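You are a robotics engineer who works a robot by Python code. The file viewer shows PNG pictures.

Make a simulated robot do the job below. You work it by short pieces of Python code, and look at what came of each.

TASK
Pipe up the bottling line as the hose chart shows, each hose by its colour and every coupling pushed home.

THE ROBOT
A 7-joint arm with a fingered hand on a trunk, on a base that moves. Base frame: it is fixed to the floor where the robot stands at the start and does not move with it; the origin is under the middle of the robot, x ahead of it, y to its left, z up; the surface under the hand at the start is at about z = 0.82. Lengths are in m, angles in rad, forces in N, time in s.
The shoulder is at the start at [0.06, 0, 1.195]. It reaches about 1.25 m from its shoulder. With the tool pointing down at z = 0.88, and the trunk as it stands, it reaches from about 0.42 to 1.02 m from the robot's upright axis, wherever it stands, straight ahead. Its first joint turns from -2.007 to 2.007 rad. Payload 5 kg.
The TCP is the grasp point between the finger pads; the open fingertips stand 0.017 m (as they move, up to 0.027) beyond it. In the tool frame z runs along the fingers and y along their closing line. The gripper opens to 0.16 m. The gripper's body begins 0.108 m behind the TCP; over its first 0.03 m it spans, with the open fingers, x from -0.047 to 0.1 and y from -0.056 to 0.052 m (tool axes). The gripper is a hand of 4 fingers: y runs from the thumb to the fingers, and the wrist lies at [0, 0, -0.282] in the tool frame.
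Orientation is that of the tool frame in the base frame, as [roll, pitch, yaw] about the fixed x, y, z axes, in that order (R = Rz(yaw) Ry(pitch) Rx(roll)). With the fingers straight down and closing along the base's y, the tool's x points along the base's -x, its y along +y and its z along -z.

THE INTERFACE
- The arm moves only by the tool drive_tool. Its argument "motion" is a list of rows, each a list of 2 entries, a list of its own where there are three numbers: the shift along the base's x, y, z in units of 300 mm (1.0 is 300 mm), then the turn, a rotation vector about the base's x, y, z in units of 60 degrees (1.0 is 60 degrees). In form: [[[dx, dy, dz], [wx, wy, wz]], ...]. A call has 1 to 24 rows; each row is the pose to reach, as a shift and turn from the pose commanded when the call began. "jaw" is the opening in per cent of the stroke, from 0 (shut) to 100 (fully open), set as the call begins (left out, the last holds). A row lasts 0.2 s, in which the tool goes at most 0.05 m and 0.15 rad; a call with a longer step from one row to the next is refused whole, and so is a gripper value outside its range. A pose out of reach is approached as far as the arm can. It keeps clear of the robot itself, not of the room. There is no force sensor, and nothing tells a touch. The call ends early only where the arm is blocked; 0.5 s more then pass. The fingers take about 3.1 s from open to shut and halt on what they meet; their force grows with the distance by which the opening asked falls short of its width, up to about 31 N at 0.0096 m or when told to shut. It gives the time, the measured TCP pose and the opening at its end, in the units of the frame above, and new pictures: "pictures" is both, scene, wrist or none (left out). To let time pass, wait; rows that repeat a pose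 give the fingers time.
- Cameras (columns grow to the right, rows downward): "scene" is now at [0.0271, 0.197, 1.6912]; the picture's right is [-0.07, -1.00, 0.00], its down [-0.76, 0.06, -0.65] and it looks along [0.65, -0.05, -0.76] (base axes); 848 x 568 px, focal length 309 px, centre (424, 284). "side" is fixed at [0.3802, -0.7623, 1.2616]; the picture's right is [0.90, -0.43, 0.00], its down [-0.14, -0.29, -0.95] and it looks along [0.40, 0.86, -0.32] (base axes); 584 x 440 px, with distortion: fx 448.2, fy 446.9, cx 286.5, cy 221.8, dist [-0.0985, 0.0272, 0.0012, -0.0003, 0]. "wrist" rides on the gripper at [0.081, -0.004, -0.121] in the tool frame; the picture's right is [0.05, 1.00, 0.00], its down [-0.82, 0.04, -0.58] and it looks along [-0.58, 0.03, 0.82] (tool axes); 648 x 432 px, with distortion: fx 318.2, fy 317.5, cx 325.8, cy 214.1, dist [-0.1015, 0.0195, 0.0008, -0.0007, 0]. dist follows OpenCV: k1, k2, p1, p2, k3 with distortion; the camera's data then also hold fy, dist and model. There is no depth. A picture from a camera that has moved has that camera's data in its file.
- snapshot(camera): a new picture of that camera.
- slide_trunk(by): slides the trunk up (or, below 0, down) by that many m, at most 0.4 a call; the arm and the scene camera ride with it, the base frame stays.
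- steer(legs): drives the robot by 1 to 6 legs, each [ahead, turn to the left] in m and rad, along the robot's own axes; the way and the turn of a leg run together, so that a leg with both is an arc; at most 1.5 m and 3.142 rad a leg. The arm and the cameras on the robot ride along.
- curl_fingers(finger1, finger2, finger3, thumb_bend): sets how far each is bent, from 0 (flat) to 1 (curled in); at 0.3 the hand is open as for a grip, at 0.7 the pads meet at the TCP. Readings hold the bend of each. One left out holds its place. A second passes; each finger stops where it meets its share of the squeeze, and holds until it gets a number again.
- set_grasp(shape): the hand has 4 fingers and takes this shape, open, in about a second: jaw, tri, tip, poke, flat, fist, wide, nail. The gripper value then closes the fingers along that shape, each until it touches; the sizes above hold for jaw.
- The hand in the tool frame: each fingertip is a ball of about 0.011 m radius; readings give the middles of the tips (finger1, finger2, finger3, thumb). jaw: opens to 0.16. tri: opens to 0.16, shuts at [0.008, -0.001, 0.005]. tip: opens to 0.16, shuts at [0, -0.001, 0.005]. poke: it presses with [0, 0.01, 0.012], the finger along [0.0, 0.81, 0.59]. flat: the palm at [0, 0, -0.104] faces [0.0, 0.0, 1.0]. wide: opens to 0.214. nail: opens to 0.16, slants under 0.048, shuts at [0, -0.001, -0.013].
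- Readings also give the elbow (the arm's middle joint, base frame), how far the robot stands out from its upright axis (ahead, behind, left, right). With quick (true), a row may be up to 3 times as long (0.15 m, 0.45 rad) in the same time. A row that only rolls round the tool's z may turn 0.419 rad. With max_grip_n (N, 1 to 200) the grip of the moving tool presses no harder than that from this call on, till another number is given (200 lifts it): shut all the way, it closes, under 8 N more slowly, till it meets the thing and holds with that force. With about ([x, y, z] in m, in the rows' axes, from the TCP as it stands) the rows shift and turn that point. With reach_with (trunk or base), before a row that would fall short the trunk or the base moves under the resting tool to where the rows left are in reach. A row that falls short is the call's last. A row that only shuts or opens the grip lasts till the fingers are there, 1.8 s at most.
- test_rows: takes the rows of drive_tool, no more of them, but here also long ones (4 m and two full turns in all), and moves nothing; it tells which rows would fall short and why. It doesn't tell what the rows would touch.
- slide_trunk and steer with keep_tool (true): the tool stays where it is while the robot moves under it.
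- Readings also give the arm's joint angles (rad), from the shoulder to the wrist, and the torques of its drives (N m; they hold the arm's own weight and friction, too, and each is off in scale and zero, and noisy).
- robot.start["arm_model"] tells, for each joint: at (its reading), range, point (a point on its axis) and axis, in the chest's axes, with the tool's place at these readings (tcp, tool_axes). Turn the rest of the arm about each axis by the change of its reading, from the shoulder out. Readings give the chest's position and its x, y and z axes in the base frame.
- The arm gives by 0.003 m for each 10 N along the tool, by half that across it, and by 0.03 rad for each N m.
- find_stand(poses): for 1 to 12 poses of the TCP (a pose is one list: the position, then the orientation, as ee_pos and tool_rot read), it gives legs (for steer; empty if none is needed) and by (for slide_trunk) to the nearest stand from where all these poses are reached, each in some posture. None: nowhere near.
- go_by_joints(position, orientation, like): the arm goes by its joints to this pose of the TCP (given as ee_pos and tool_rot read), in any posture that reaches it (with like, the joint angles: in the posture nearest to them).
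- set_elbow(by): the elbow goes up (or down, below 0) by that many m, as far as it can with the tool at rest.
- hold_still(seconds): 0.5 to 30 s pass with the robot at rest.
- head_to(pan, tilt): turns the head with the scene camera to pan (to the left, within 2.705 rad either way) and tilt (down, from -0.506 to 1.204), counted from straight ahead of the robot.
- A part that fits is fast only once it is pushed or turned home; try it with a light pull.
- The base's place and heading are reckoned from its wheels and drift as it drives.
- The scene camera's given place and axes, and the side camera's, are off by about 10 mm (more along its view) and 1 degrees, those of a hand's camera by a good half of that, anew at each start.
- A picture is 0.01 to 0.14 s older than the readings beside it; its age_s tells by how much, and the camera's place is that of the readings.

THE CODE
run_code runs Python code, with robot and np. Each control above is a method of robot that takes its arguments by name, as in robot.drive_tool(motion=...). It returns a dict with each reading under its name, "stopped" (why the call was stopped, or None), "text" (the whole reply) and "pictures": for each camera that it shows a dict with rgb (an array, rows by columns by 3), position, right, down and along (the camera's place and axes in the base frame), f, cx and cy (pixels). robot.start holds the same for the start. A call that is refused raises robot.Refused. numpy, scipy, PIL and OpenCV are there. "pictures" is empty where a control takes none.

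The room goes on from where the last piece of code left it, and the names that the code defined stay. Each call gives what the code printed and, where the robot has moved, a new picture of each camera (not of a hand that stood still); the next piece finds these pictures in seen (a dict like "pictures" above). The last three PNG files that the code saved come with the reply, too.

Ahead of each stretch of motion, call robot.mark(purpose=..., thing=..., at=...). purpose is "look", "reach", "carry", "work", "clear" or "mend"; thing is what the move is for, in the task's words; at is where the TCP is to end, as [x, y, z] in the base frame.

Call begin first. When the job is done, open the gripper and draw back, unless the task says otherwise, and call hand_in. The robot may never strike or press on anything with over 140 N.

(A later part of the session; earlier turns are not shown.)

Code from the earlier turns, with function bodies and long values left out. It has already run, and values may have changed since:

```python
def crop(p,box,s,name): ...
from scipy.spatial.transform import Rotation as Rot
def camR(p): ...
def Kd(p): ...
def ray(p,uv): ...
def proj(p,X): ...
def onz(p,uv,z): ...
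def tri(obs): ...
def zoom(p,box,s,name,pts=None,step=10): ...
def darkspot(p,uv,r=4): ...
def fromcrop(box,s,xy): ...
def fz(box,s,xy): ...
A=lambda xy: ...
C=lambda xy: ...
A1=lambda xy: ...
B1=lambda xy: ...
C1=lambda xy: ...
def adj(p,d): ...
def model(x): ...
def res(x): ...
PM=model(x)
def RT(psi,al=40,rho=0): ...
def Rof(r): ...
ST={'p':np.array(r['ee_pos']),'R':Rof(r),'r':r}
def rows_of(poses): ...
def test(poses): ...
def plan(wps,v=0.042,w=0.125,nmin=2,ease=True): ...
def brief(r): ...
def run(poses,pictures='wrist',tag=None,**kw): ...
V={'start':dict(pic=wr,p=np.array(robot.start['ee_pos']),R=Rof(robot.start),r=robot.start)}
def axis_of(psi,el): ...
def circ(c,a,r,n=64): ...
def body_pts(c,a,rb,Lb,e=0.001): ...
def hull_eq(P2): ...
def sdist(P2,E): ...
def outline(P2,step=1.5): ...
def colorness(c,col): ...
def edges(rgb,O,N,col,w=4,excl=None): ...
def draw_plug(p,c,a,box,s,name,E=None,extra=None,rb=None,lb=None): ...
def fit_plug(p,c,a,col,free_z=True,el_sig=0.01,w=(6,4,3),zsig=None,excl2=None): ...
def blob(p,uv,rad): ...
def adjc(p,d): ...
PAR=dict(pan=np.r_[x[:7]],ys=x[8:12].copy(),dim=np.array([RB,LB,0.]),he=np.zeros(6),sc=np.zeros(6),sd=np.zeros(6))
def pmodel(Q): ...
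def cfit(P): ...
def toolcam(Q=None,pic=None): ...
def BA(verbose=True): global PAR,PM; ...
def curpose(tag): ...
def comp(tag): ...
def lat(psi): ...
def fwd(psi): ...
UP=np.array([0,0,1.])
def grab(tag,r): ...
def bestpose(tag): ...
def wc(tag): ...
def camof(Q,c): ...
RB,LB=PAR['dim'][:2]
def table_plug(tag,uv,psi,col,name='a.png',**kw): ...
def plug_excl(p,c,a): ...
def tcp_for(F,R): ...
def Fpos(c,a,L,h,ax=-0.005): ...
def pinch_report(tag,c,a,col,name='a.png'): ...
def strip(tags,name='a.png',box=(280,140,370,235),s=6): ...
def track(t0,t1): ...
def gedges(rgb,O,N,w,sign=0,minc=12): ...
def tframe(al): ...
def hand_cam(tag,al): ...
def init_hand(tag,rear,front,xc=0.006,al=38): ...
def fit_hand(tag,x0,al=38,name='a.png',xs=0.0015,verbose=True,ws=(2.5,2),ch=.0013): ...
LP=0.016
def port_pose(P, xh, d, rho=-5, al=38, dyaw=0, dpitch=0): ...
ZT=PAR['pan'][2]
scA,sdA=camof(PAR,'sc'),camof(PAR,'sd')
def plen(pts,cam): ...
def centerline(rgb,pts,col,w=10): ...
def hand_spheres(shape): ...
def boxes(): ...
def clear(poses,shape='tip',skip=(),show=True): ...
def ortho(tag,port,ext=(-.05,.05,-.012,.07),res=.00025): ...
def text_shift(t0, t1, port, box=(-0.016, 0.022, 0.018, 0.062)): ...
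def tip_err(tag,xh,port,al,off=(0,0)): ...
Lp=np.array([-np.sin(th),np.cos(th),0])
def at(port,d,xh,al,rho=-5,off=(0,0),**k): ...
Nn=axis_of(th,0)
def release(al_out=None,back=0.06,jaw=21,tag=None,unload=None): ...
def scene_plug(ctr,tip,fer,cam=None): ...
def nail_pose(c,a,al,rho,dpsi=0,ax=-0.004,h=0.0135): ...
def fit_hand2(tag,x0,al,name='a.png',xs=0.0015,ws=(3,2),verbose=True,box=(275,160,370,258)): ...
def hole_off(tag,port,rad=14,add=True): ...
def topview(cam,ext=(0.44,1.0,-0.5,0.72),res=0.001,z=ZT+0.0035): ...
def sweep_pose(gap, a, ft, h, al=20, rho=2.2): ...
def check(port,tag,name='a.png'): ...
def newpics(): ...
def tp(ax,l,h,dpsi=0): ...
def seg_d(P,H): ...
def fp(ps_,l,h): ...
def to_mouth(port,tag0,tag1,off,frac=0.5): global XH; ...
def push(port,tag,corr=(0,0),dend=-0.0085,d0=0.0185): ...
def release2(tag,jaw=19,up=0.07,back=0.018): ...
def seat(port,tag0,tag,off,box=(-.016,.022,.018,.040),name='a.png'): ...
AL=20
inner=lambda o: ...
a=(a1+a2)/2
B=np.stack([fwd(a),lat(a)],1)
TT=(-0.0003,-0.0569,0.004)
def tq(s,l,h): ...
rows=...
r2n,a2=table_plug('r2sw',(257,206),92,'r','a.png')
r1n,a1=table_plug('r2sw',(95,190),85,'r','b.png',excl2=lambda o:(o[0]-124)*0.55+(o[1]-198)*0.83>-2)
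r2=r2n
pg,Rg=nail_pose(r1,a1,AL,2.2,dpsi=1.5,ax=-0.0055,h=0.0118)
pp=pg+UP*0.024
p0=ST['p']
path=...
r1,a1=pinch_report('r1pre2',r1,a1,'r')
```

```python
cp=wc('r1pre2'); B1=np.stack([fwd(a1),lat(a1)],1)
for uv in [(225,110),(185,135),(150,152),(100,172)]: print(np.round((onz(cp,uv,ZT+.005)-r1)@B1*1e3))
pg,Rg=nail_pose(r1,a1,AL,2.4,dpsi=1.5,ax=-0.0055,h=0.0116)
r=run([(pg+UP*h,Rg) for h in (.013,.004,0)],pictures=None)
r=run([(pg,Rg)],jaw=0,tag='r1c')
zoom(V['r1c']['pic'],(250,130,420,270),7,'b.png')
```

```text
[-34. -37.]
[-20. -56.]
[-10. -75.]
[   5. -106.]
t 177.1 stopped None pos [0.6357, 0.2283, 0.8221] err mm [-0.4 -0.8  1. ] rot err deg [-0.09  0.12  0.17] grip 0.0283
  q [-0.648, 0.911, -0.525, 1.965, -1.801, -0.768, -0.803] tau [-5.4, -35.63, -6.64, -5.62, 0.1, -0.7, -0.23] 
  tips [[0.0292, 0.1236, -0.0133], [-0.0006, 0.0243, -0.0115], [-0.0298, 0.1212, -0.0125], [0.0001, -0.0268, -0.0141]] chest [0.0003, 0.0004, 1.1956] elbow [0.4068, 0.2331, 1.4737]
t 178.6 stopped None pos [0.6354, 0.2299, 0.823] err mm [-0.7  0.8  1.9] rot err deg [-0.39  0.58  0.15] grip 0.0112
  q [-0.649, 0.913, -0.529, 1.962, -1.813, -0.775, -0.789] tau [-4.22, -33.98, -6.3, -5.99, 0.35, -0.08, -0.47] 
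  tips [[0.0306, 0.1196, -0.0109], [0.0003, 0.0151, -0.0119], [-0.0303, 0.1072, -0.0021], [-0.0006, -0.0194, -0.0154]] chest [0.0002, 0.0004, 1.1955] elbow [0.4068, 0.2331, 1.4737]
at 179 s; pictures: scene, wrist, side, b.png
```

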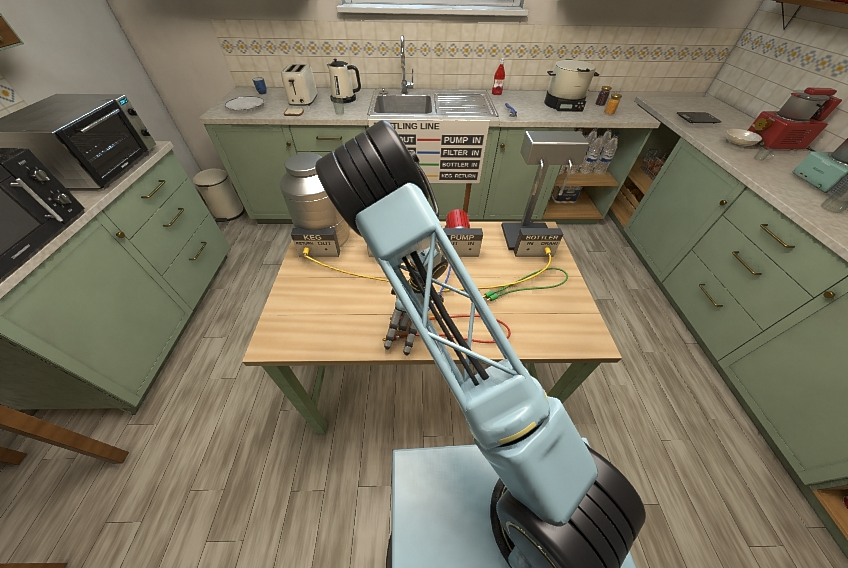

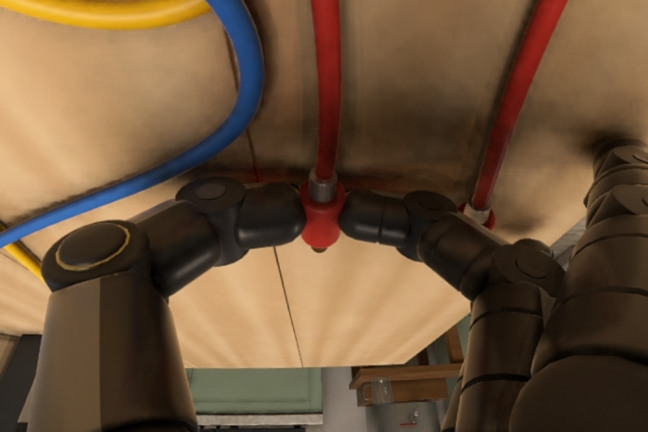

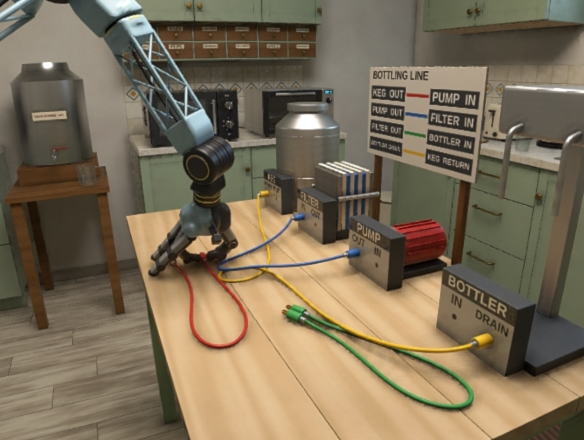

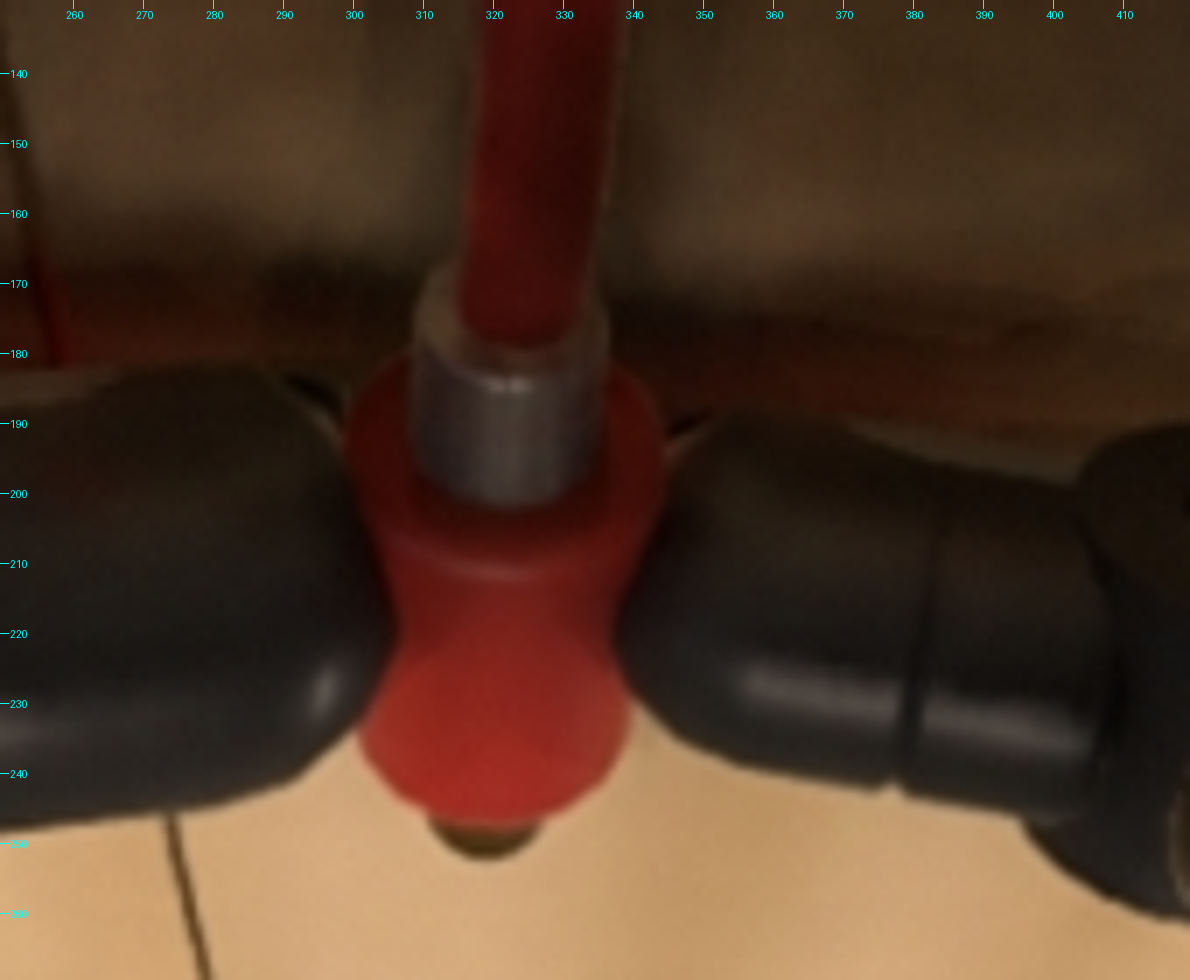

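```python
robot.mark(purpose="carry",thing="red hose coupling to PUMP IN",at=list(map(float,PM['PI']-Nn*0.06)))
r=robot.curl_fingers(finger1=0,finger3=0); print(r['fingertips'],r['grip_width'])
r=run([(pg+UP*h,Rg) for h in (.005,.013,.023,.035)],tag='r1l')
XC=0.0003
x0=init_hand('r1l',(322,193),(319.5,247),XC,AL); print(x0)
XH=fit_hand2('r1l',x0,AL)
def hand_spheres_live(r):
    S=hand_spheres('nail').copy(); T=np.array(r['fingertips'])
    for k,j in ((0,0),(1,2)):
        S[k*10:(k+1)*10,:3]=np.linspace(S[k*10,:3],T[j],10)
    dF=T[1]-np.array([0,.024,-.0107]); dT=T[3]-np.array([0,-.027,-.0138])
    for i in range(3):
        w=np.linspace([0,.55,.95][i],[.55,.95,1][i],5)[:,None]
        S[20+i*10:25+i*10,:3]+=w*dF; S[25+i*10:30+i*10,:3]+=w*dT
    return S
def port_clear(port,rho,r,d=0):
    S=hand_spheres_live(r); p,R=at(port,d,XH,AL,rho); X=S[:,:3]@R.T+p
    Y=X@Rot.from_euler('z',PAR['pan'][1]).as_matrix(); out={}
    for k,(lo,hi) in boxes().items():
        q=np.maximum(np.array(lo)-Y,Y-np.array(hi)); dd=np.linalg.norm(np.maximum(q,0),axis=1)+np.minimum(q.max(1),0)-S[:,3]
        if dd.min()<.03: out[k]=(round(dd[:20].min()*1e3,1),round(dd[20:].min()*1e3,1))
    print(port,rho,out)
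for rho in (34,36,38,40): port_clear('PI',rho,r)
```

```text
[[0.0299, 0.1258, -0.0152], [0.0003, 0.0151, -0.0119], [-0.0303, 0.1221, -0.0113], [-0.0006, -0.0194, -0.0154]] 0.1342
t 180.8 stopped None pos [0.636, 0.2299, 0.856] err mm [-0.1  0.8 -0.1] rot err deg [-0.29 -0.14  0.19] grip 0.1333
  q [-0.67, 0.853, -0.557, 1.981, -1.857, -0.785, -0.754] tau [-3.46, -35.52, -6.21, -6.29, 0.24, -0.88, -0.3] 
  tips [[0.0299, 0.1258, -0.0152], [0.0003, 0.0151, -0.0119], [-0.0305, 0.1247, -0.0141], [-0.0006, -0.0194, -0.0154]] chest [0.0005, 0.0005, 1.1955] elbow [0.3887, 0.2335, 1.4971]
[ 0.0003 -0.0014  0.0089 -0.0008  0.013 ]
r1l c mm [-0.1 -1.4  8.7] yaw,pitch [0.3 2.6] tip [26.8 -1.2  9.9] 71 31 33 18 rms 0.4 pin bias -0.4 pads [-4.5 12.9]
PI 34 {'P': (np.float64(-2.3), np.float64(3.5)), 'motor': (np.float64(17.9), np.float64(44.5)), 'table': (np.float64(101.2), np.float64(9.3))}
PI 36 {'P': (np.float64(1.0), np.float64(3.5)), 'motor': (np.float64(18.1), np.float64(44.5)), 'table': (np.float64(104.9), np.float64(7.9))}
PI 38 {'P': (np.float64(4.2), np.float64(3.5)), 'motor': (np.float64(18.7), np.float64(44.5)), 'table': (np.float64(108.5), np.float64(6.6))}
PI 40 {'P': (np.float64(7.3), np.float64(3.5)), 'motor': (np.float64(19.6), np.float64(44.4)), 'table': (np.float64(112.0), np.float64(5.2))}
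at 181 s; pictures: scene, wrist, side, a.png
```

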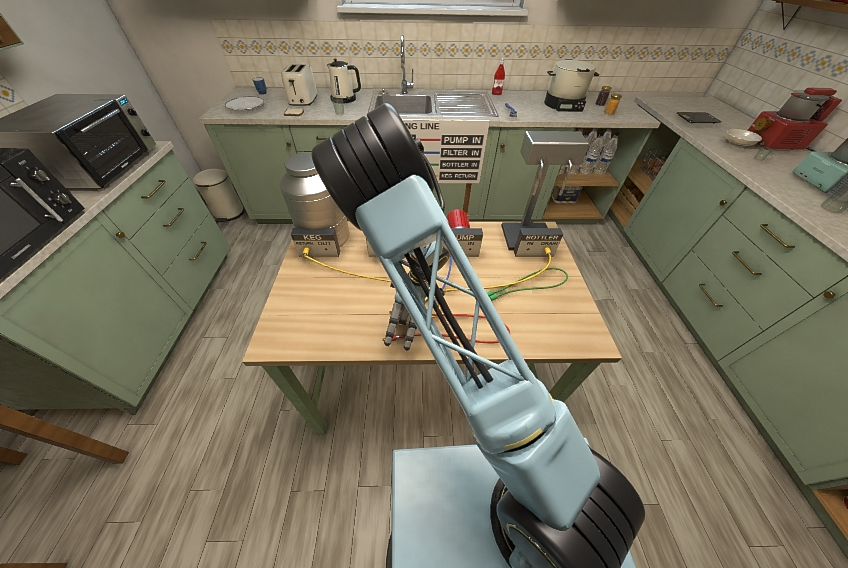

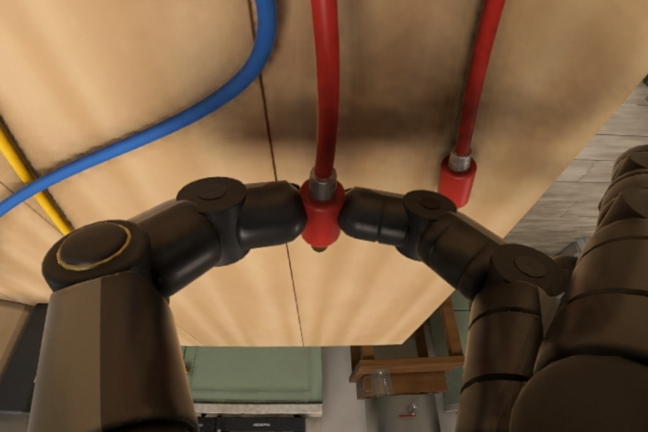

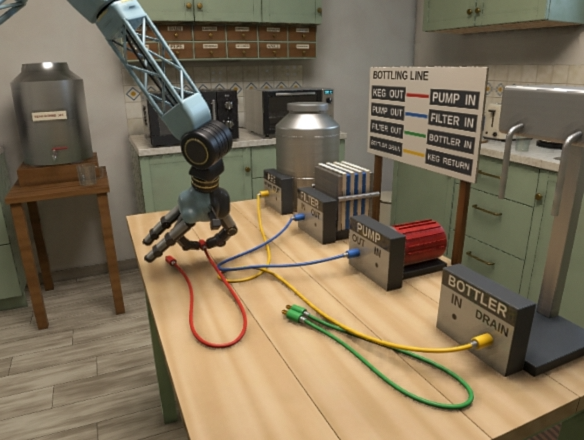

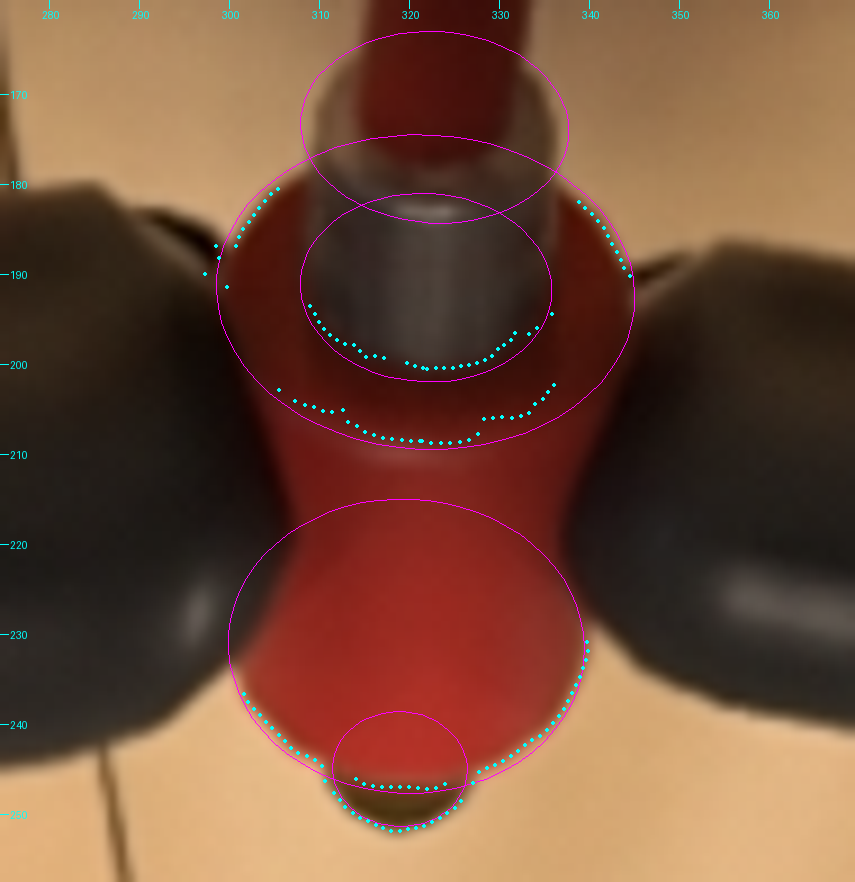

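```python
RHO=39
ps,Rs=at('PI',LP+0.028,XH,AL,RHO); print(ps)
path=plan([(ST['p']+[0.012,0.002,0.04],RT(80,20,4)),((0.745,0.19,0.935),RT(52,20,15)),((0.84,0.07,0.93),RT(20,20,28)),(ps+[-0.008,0.022,0.03],RT(2,20,37)),(ps,Rs)],v=0.028,w=0.11)
print(len(path)); clear(path,'nail')
t=robot.test_rows(motion=rows_of(path[1::2]+[at('PI',-0.009,XH,AL,RHO)]))['text']; print(t)
if t.startswith('every'):
    r=run(path,tag='r1s')
    XH=fit_hand2('r1s',np.r_[XC,XH[1:]],AL,ws=(4,3,2),box=(275,155,370,290))
    off=hole_off('r1s','PI',rad=12)
    tip_err('r1s',XH,'PI',AL,off)
```

```text
[ 0.8785 -0.0491  0.8588]
19
clear: {'P': (28, 18, (-0.03, 0.126, -0.016)), 'table': (0, 18, (0.0, -0.052, -0.014))}
every row is in reach
fingertips at the last pose, as now bent (base frame): [[0.903, 0.044, 0.943], [0.928, -0.047, 0.877], [0.96, 0.029, 0.954], [0.925, -0.075, 0.858]]
t 184.9 stopped None pos [0.8787, -0.0498, 0.8586] err mm [ 0.2 -0.7 -0.2] rot err deg [-0.17  0.32  0.03] grip 0.1333
  q [-0.105, 1.143, -0.62, 1.475, -1.567, -1.197, 0.471] tau [-4.3, -44.81, -9.64, -7.7, 1.0, -1.12, -0.17] 
  tips [[0.0299, 0.1258, -0.0152], [0.0006, 0.0143, -0.0121], [-0.0305, 0.1247, -0.0141], [-0.0006, -0.0194, -0.0154]] chest [0.0002, 0.0007, 1.1952] elbow [0.529, 0.0251, 1.3681]
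r1s c mm [ 0.5 -1.3  8.3] yaw,pitch [0.8 4.1] tip [27.3 -1.  10.2] 74 32 20 20 rms 0.44 pin bias -0.5 pads [-4.7 12.9]
PI hole [316.4395 273.3822] [16. 18.] off mm [-0.7228 -0.8452]
face gap 43.3 mm; tip left 0.4 up 0.9; yaw -0.6 pitch 1.2
at 185 s; pictures: scene, wrist, side, a.png
```

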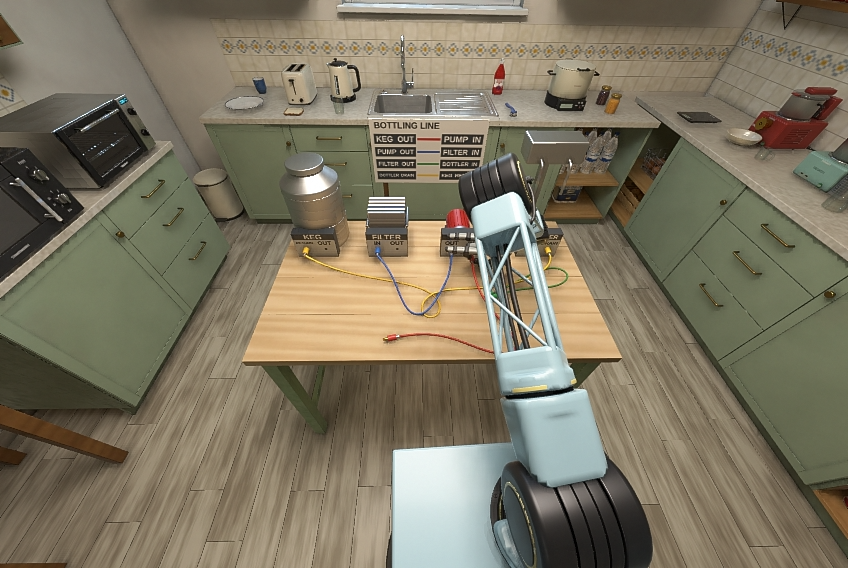

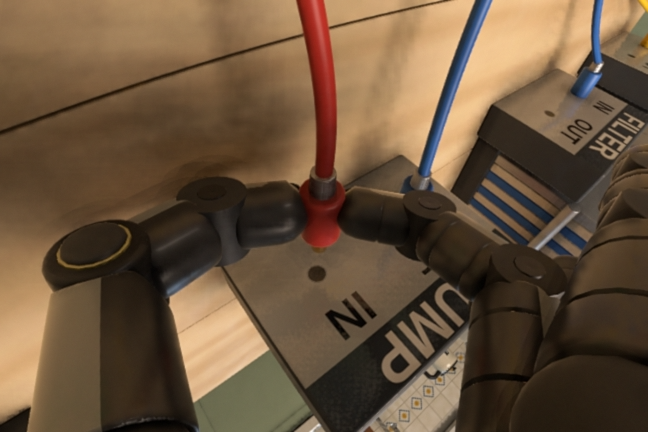

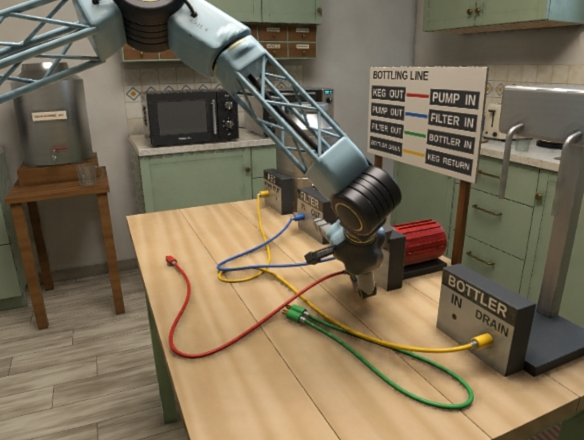

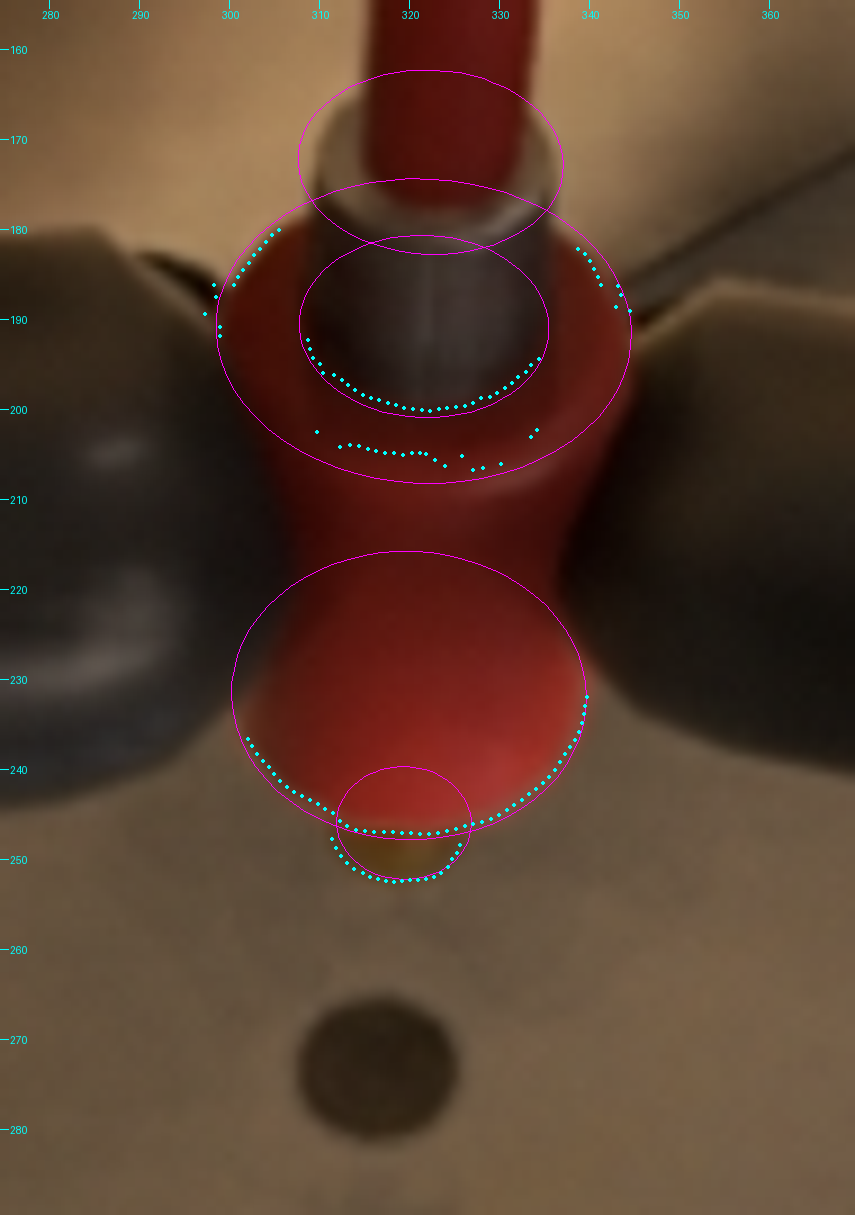

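```python
XH[4]-=0.01
face,tip=to_mouth('PI','r1s','r1i',off,frac=0.7)
port_clear('PI',RHO,ST['r'])
```

```text
t 185.9 stopped None pos [0.9031, -0.0509, 0.8587] err mm [-0.2  0.1  0.2] rot err deg [-0.04  0.12 -0.14] grip 0.1333
  q [-0.091, 1.178, -0.621, 1.379, -1.592, -1.206, 0.548] tau [-2.77, -46.15, -7.88, -9.2, 1.25, -1.07, -0.23] 
  tips [[0.0299, 0.1258, -0.0152], [0.0006, 0.0143, -0.0121], [-0.0305, 0.1247, -0.0141], [-0.0006, -0.0194, -0.0154]] chest [-0.0, 0.0008, 1.1952] elbow [0.533, 0.0203, 1.3523]
r1i c mm [ 0.5 -1.5  8.5] yaw,pitch [0.4 4.7] tip [27.2 -1.3 10.7] 77 33 22 21 rms 0.42 pin bias -0.8 pads [-4.7 12.9]
text shift [1.25 1.  ] 0.9208720922470093
face gap 18.5 mm; tip left -1.5 up -0.5; yaw -1.2 pitch 0.6
PI 39 {'P': (np.float64(5.3), np.float64(3.9)), 'motor': (np.float64(18.7), np.float64(44.8)), 'table': (np.float64(111.5), np.float64(6.3))}
at 186 s; pictures: scene, wrist, side, a.png
```

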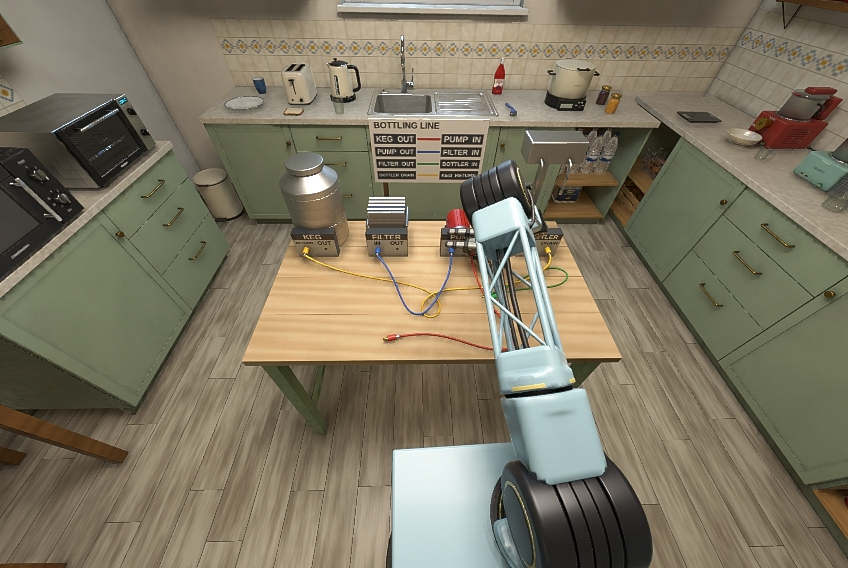

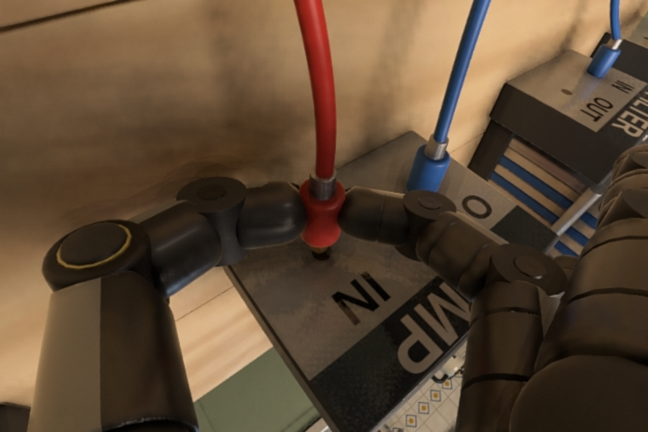

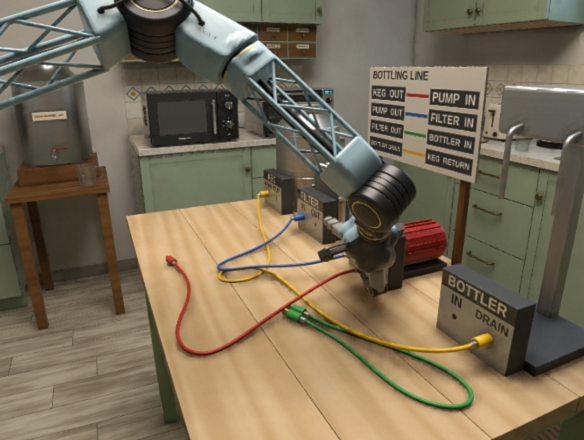

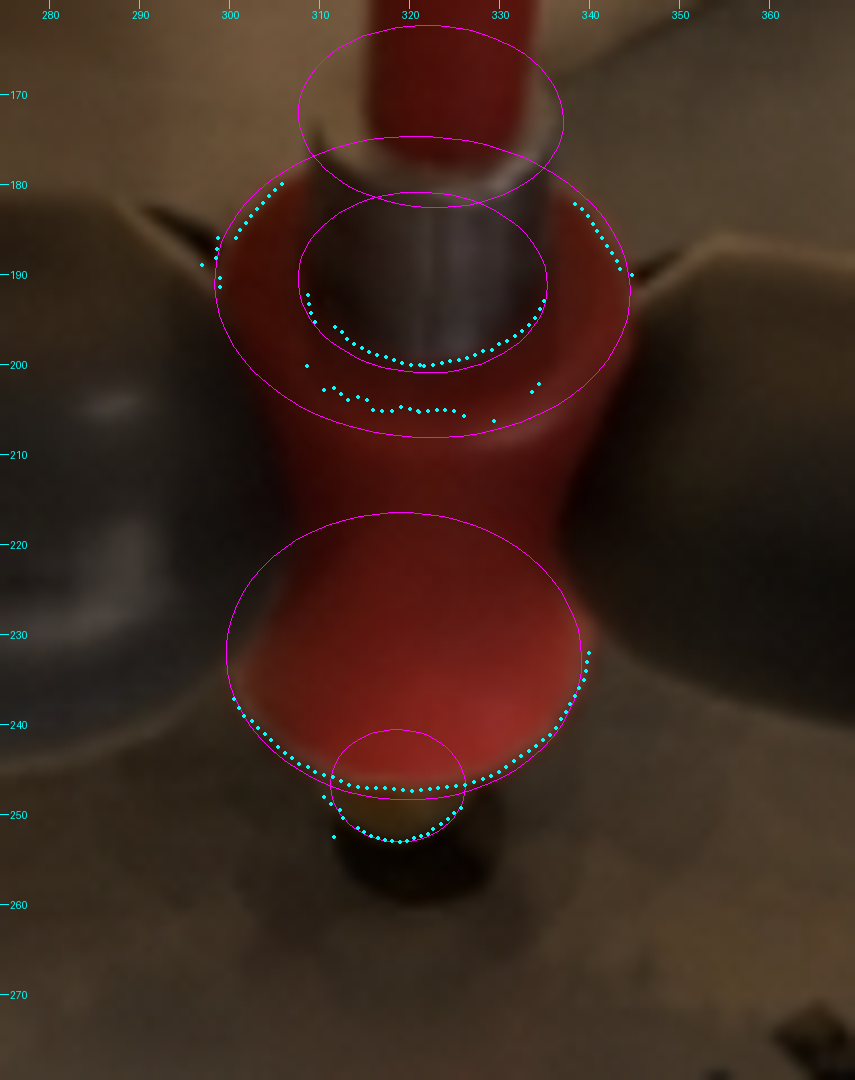

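```python
def push(port,tag,corr=(0,0),dend=-0.0085,d0=0.0185):
    p0,R0=ST['p']+corr[0]*Lp+corr[1]*UP,ST['R']
    ds=((0.017,) if np.hypot(*corr)>0.001 else ())+(0.013,0.007,0.001,-0.004,dend)
    r=run([(p0+Nn*(d0-d),R0) for d in ds],tag=tag)
    x=fit_hand2(tag,XH,AL,ws=(4,3,2),xs=0.004)
    print('lag mm',(ST['p']-np.array(r['ee_pos']))@Nn*1e3)
    tip_err(tag,x,port,AL); return x
x=push('PI','r1p',corr=(0.0012,0.0006))
```

```text
t 187.3 stopped None pos [0.9222, -0.0518, 0.8576] err mm [-8.1 -0.7 -1.5] rot err deg [-0.04  0.12 -0.14] grip 0.1332
  q [-0.08, 1.204, -0.621, 1.307, -1.602, -1.21, 0.597] tau [-4.51, -50.67, -9.13, -18.01, 5.57, 2.41, -0.26] 
  tips [[0.0299, 0.1258, -0.0152], [0.0003, 0.0159, -0.0114], [-0.0305, 0.1247, -0.0141], [-0.0006, -0.0194, -0.0154]] chest [-0.0023, 0.0013, 1.1955] elbow [0.5387, 0.012, 1.3393]
r1p c mm [ 0.5 -1.3  8.3] yaw,pitch [1.1 6.3] tip [27.2 -0.8 11.3] 85 33 26 12 rms 0.44 pin bias -0.8 pads [-4.4 12.6]
lag mm 8.040116109992915
face gap -0.2 mm; tip left -1.0 up 0.7; yaw -1.7 pitch 2.3
at 187 s; pictures: scene, wrist, side, a.png
```

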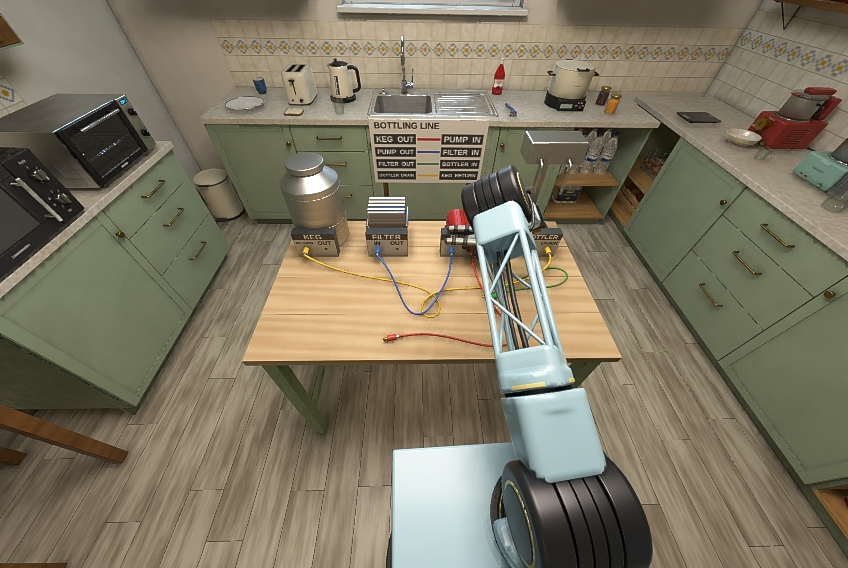

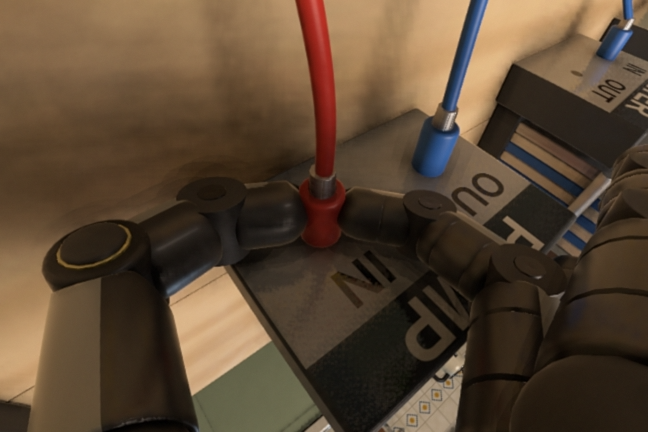

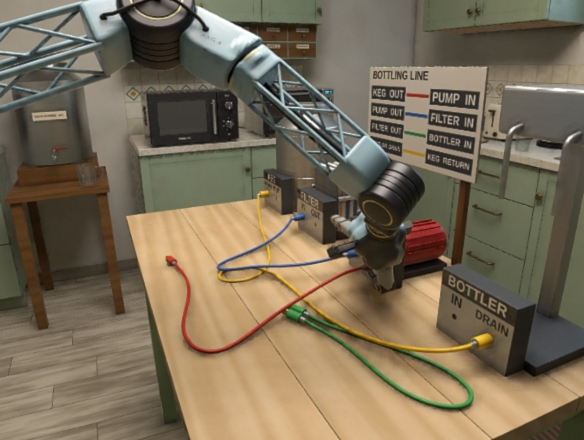

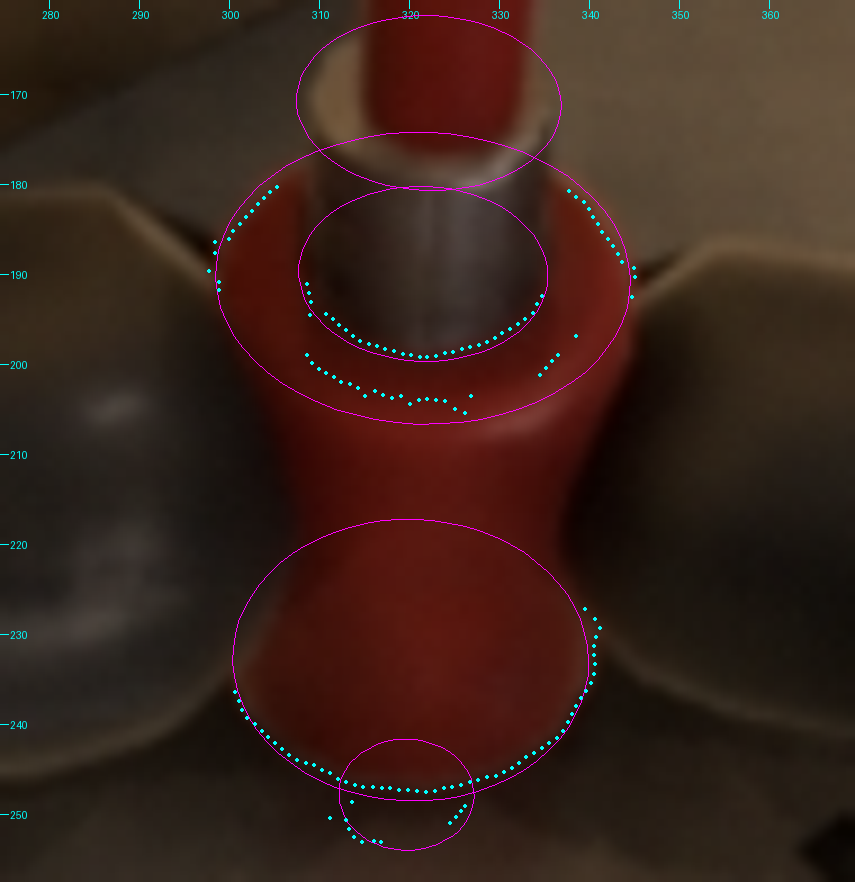

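```python
def release2(tag,jaw=18,up=0.065,back=0.025):
    pm=np.array(ST['r']['ee_pos']); R0=ST['R']; p0=ST['p']+Nn*((pm-ST['p'])@Nn-0.001)
    u=UP*np.cos(np.radians(RHO))-Lp*np.sin(np.radians(RHO)); d=u*up-Nn*back
    robot.mark(purpose="clear",thing="coupling",at=list(map(float,p0+d)))
    run([(p0,R0)],pictures=None)
    return run([(p0,R0),(p0+d*.02,R0),(p0+d*.11,R0),(p0+d*.38,R0),(p0+d,R0)],jaw=jaw,tag=tag)
r=release2('pi_rel')
check('PI','pi_rel','b.png')
seat('PI','r1s','pi_rel',off)
newpics(); zoom(scA,(370,320,420,355),18,'c.png',step=5)
```

```text
t 187.8 stopped None pos [0.9207, -0.0517, 0.8606] err mm [-0.6 -1.   1.5] rot err deg [-0.17 -0.2  -0.16] grip 0.1333
  q [-0.084, 1.197, -0.621, 1.321, -1.597, -1.206, 0.585] tau [-6.92, -44.54, -6.25, -8.18, 1.01, -1.43, -0.19] 
  tips [[0.0299, 0.1258, -0.0152], [-0.0002, 0.0143, -0.0116], [-0.0305, 0.1247, -0.0141], [-0.0006, -0.0194, -0.0154]] chest [-0.0, 0.0014, 1.1947] elbow [0.5385, 0.0145, 1.3429]
t 190.3 stopped None pos [0.8959, -0.0911, 0.9113] err mm [ 1.5 -0.7  1.7] rot err deg [-0.14 -0.09 -0.16] grip 0.0301
  q [-0.058, 1.115, -0.658, 1.393, -1.646, -1.265, 0.564] tau [-2.91, -45.52, -9.8, -9.33, 0.98, -1.11, -0.15] 
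  tips [[0.0302, 0.1254, -0.0146], [-0.0001, 0.025, -0.0116], [-0.0296, 0.1253, -0.0157], [-0.0003, -0.0277, -0.0137]] chest [0.0002, 0.0018, 1.1947] elbow [0.5223, 0.0009, 1.3833]
shift [ 2.25 -0.75] 0.81
1 mm out = px [ 0.04 -1.22]
[0.0276 0.1971 1.691 ]
at 190 s; pictures: scene, wrist, side, b.png, a.png, c.png
```

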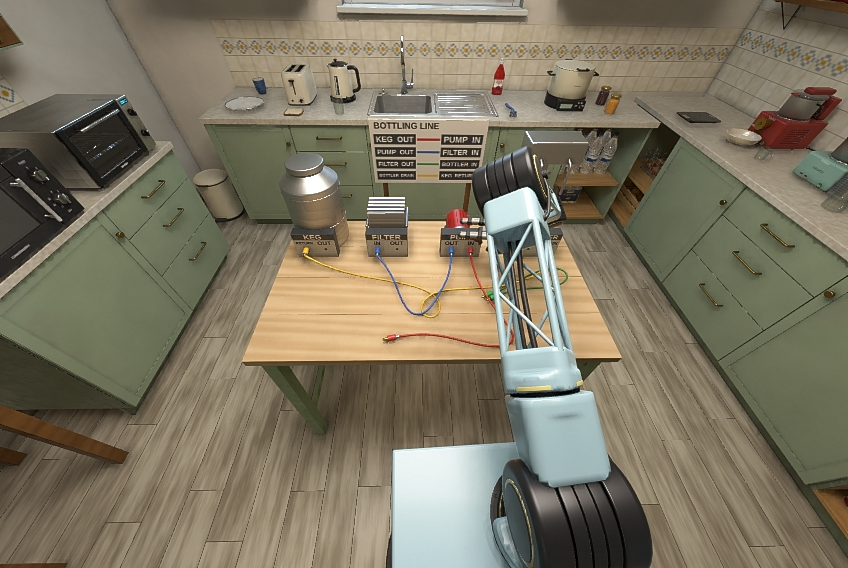

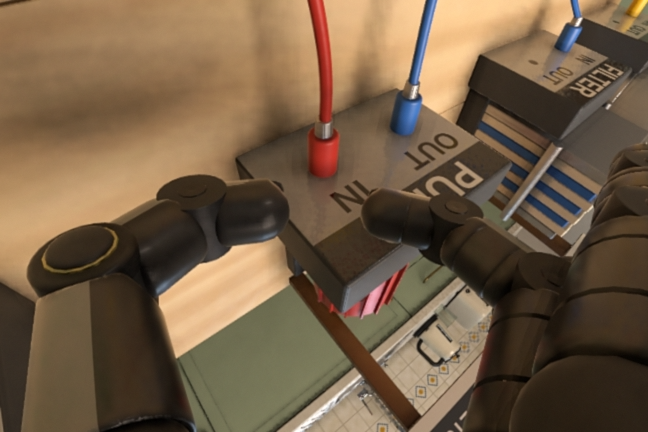

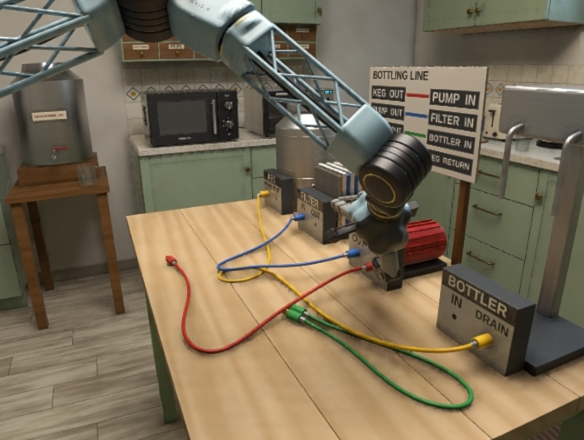

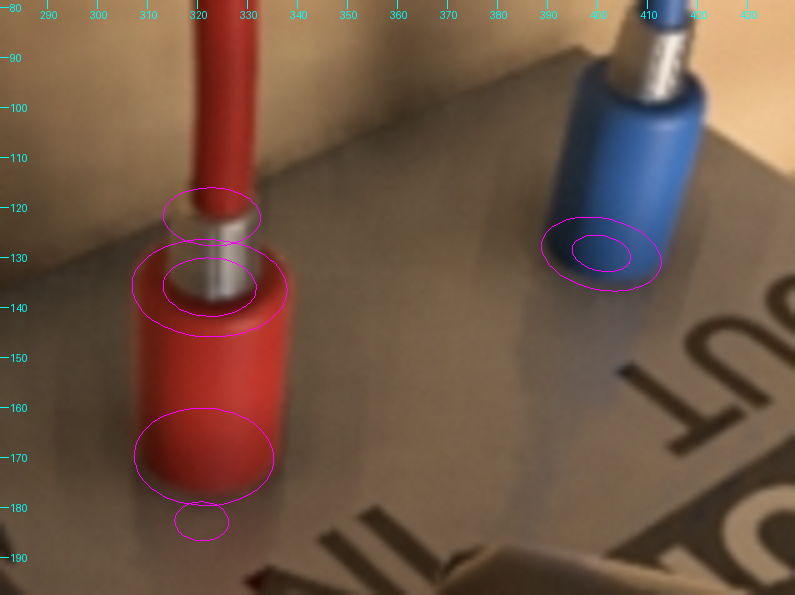

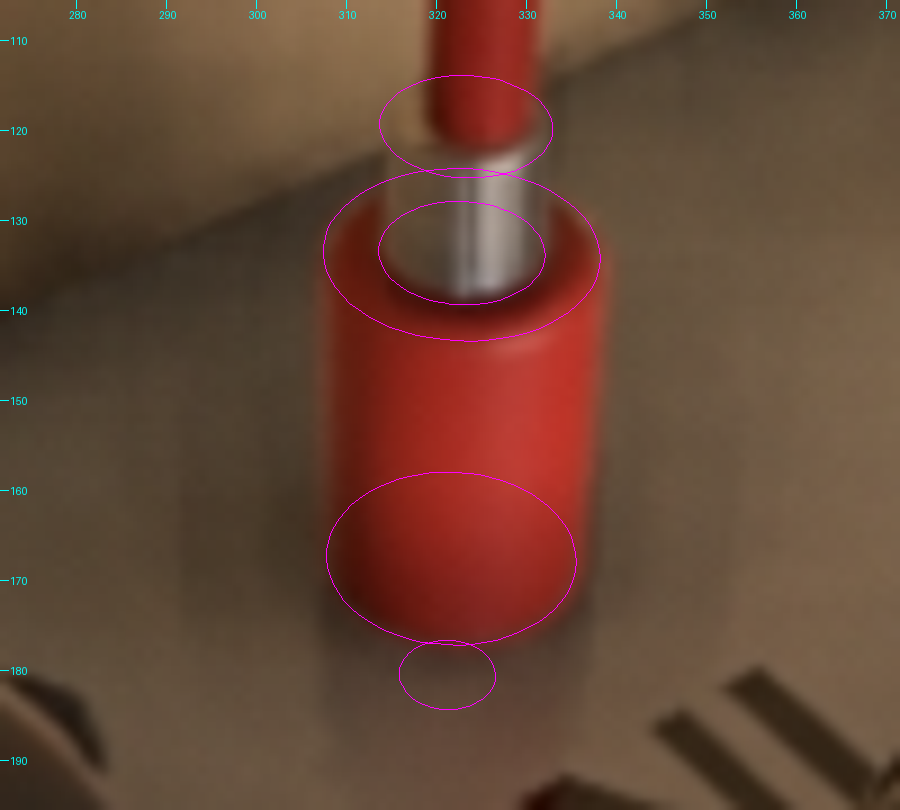

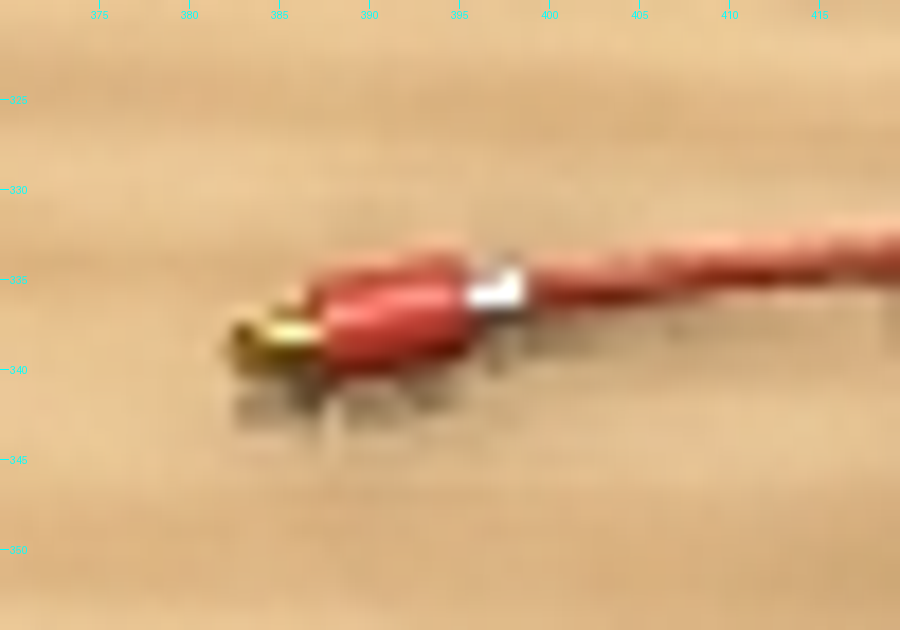

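```python
print(scene_plug((391.3,336.8),(382.5,338.8),(398.5,335.5)),r2,a2)
r2[2]=ZT+RB
pg,Rg=nail_pose(r2,a2,AL,2.2,dpsi=1,ax=-0.0055,h=0.0118); pp=pg+UP*0.026
path=plan([(ST['p']+[-0.05,0.02,0.018],RT(8,20,33)),((0.68,0.12,0.93),RT(60,20,15)),(pp+[0.008,-0.012,0.025],RT(a2-2,20,3)),(pp,Rg)],v=0.045,w=0.135)
print(len(path)); clear(path,'nail',skip=('table',))
t=robot.test_rows(motion=rows_of(path+[(pg,Rg)]))['text']; print(t)
if t.startswith('every'):
    robot.mark(purpose="reach",thing="red hose, second coupling",at=list(map(float,pg)))
    r=run(path,tag='r2pre')
    r2,a2=pinch_report('r2pre',r2,a2,'r')
```

```text
(array([0.5643, 0.2527, 0.8305]), np.float64(100.58511154543885)) [0.5616 0.2521 0.8299] 99.57656444821347
16
clear: {}
every row is in reach
fingertips at the last pose, as now bent (base frame): [[0.443, 0.195, 0.83], [0.536, 0.242, 0.834], [0.434, 0.25, 0.85], [0.588, 0.251, 0.833]]
t 194.1 stopped None pos [0.5588, 0.2511, 0.8484] err mm [-1.3  0.6  1.2] rot err deg [-0.13  0.13  0.01] grip 0.0301
  q [-0.714, 0.812, -0.51, 2.091, -1.887, -0.757, -0.967] tau [-3.67, -33.8, -5.44, -4.54, 0.32, -0.92, -0.07] 
  tips [[0.0302, 0.1254, -0.0146], [-0.0001, 0.025, -0.0116], [-0.0296, 0.1253, -0.0157], [-0.0003, -0.0277, -0.0137]] chest [-0.0002, 0.0017, 1.1946] elbow [0.3669, 0.2366, 1.5096]
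[0.5629 0.2528 0.8297] [100.2908   1.8364] 85 0.2
[[-34.9 128.8  27.4]
 [ -4.8  28.3  30.7]
 [ 21.  128.1  48.8]
 [ -5.  -24.4  30.6]] [0.0358 0.0391 0.0572 0.039 ]
at 194 s; pictures: scene, wrist, side, a.png
```

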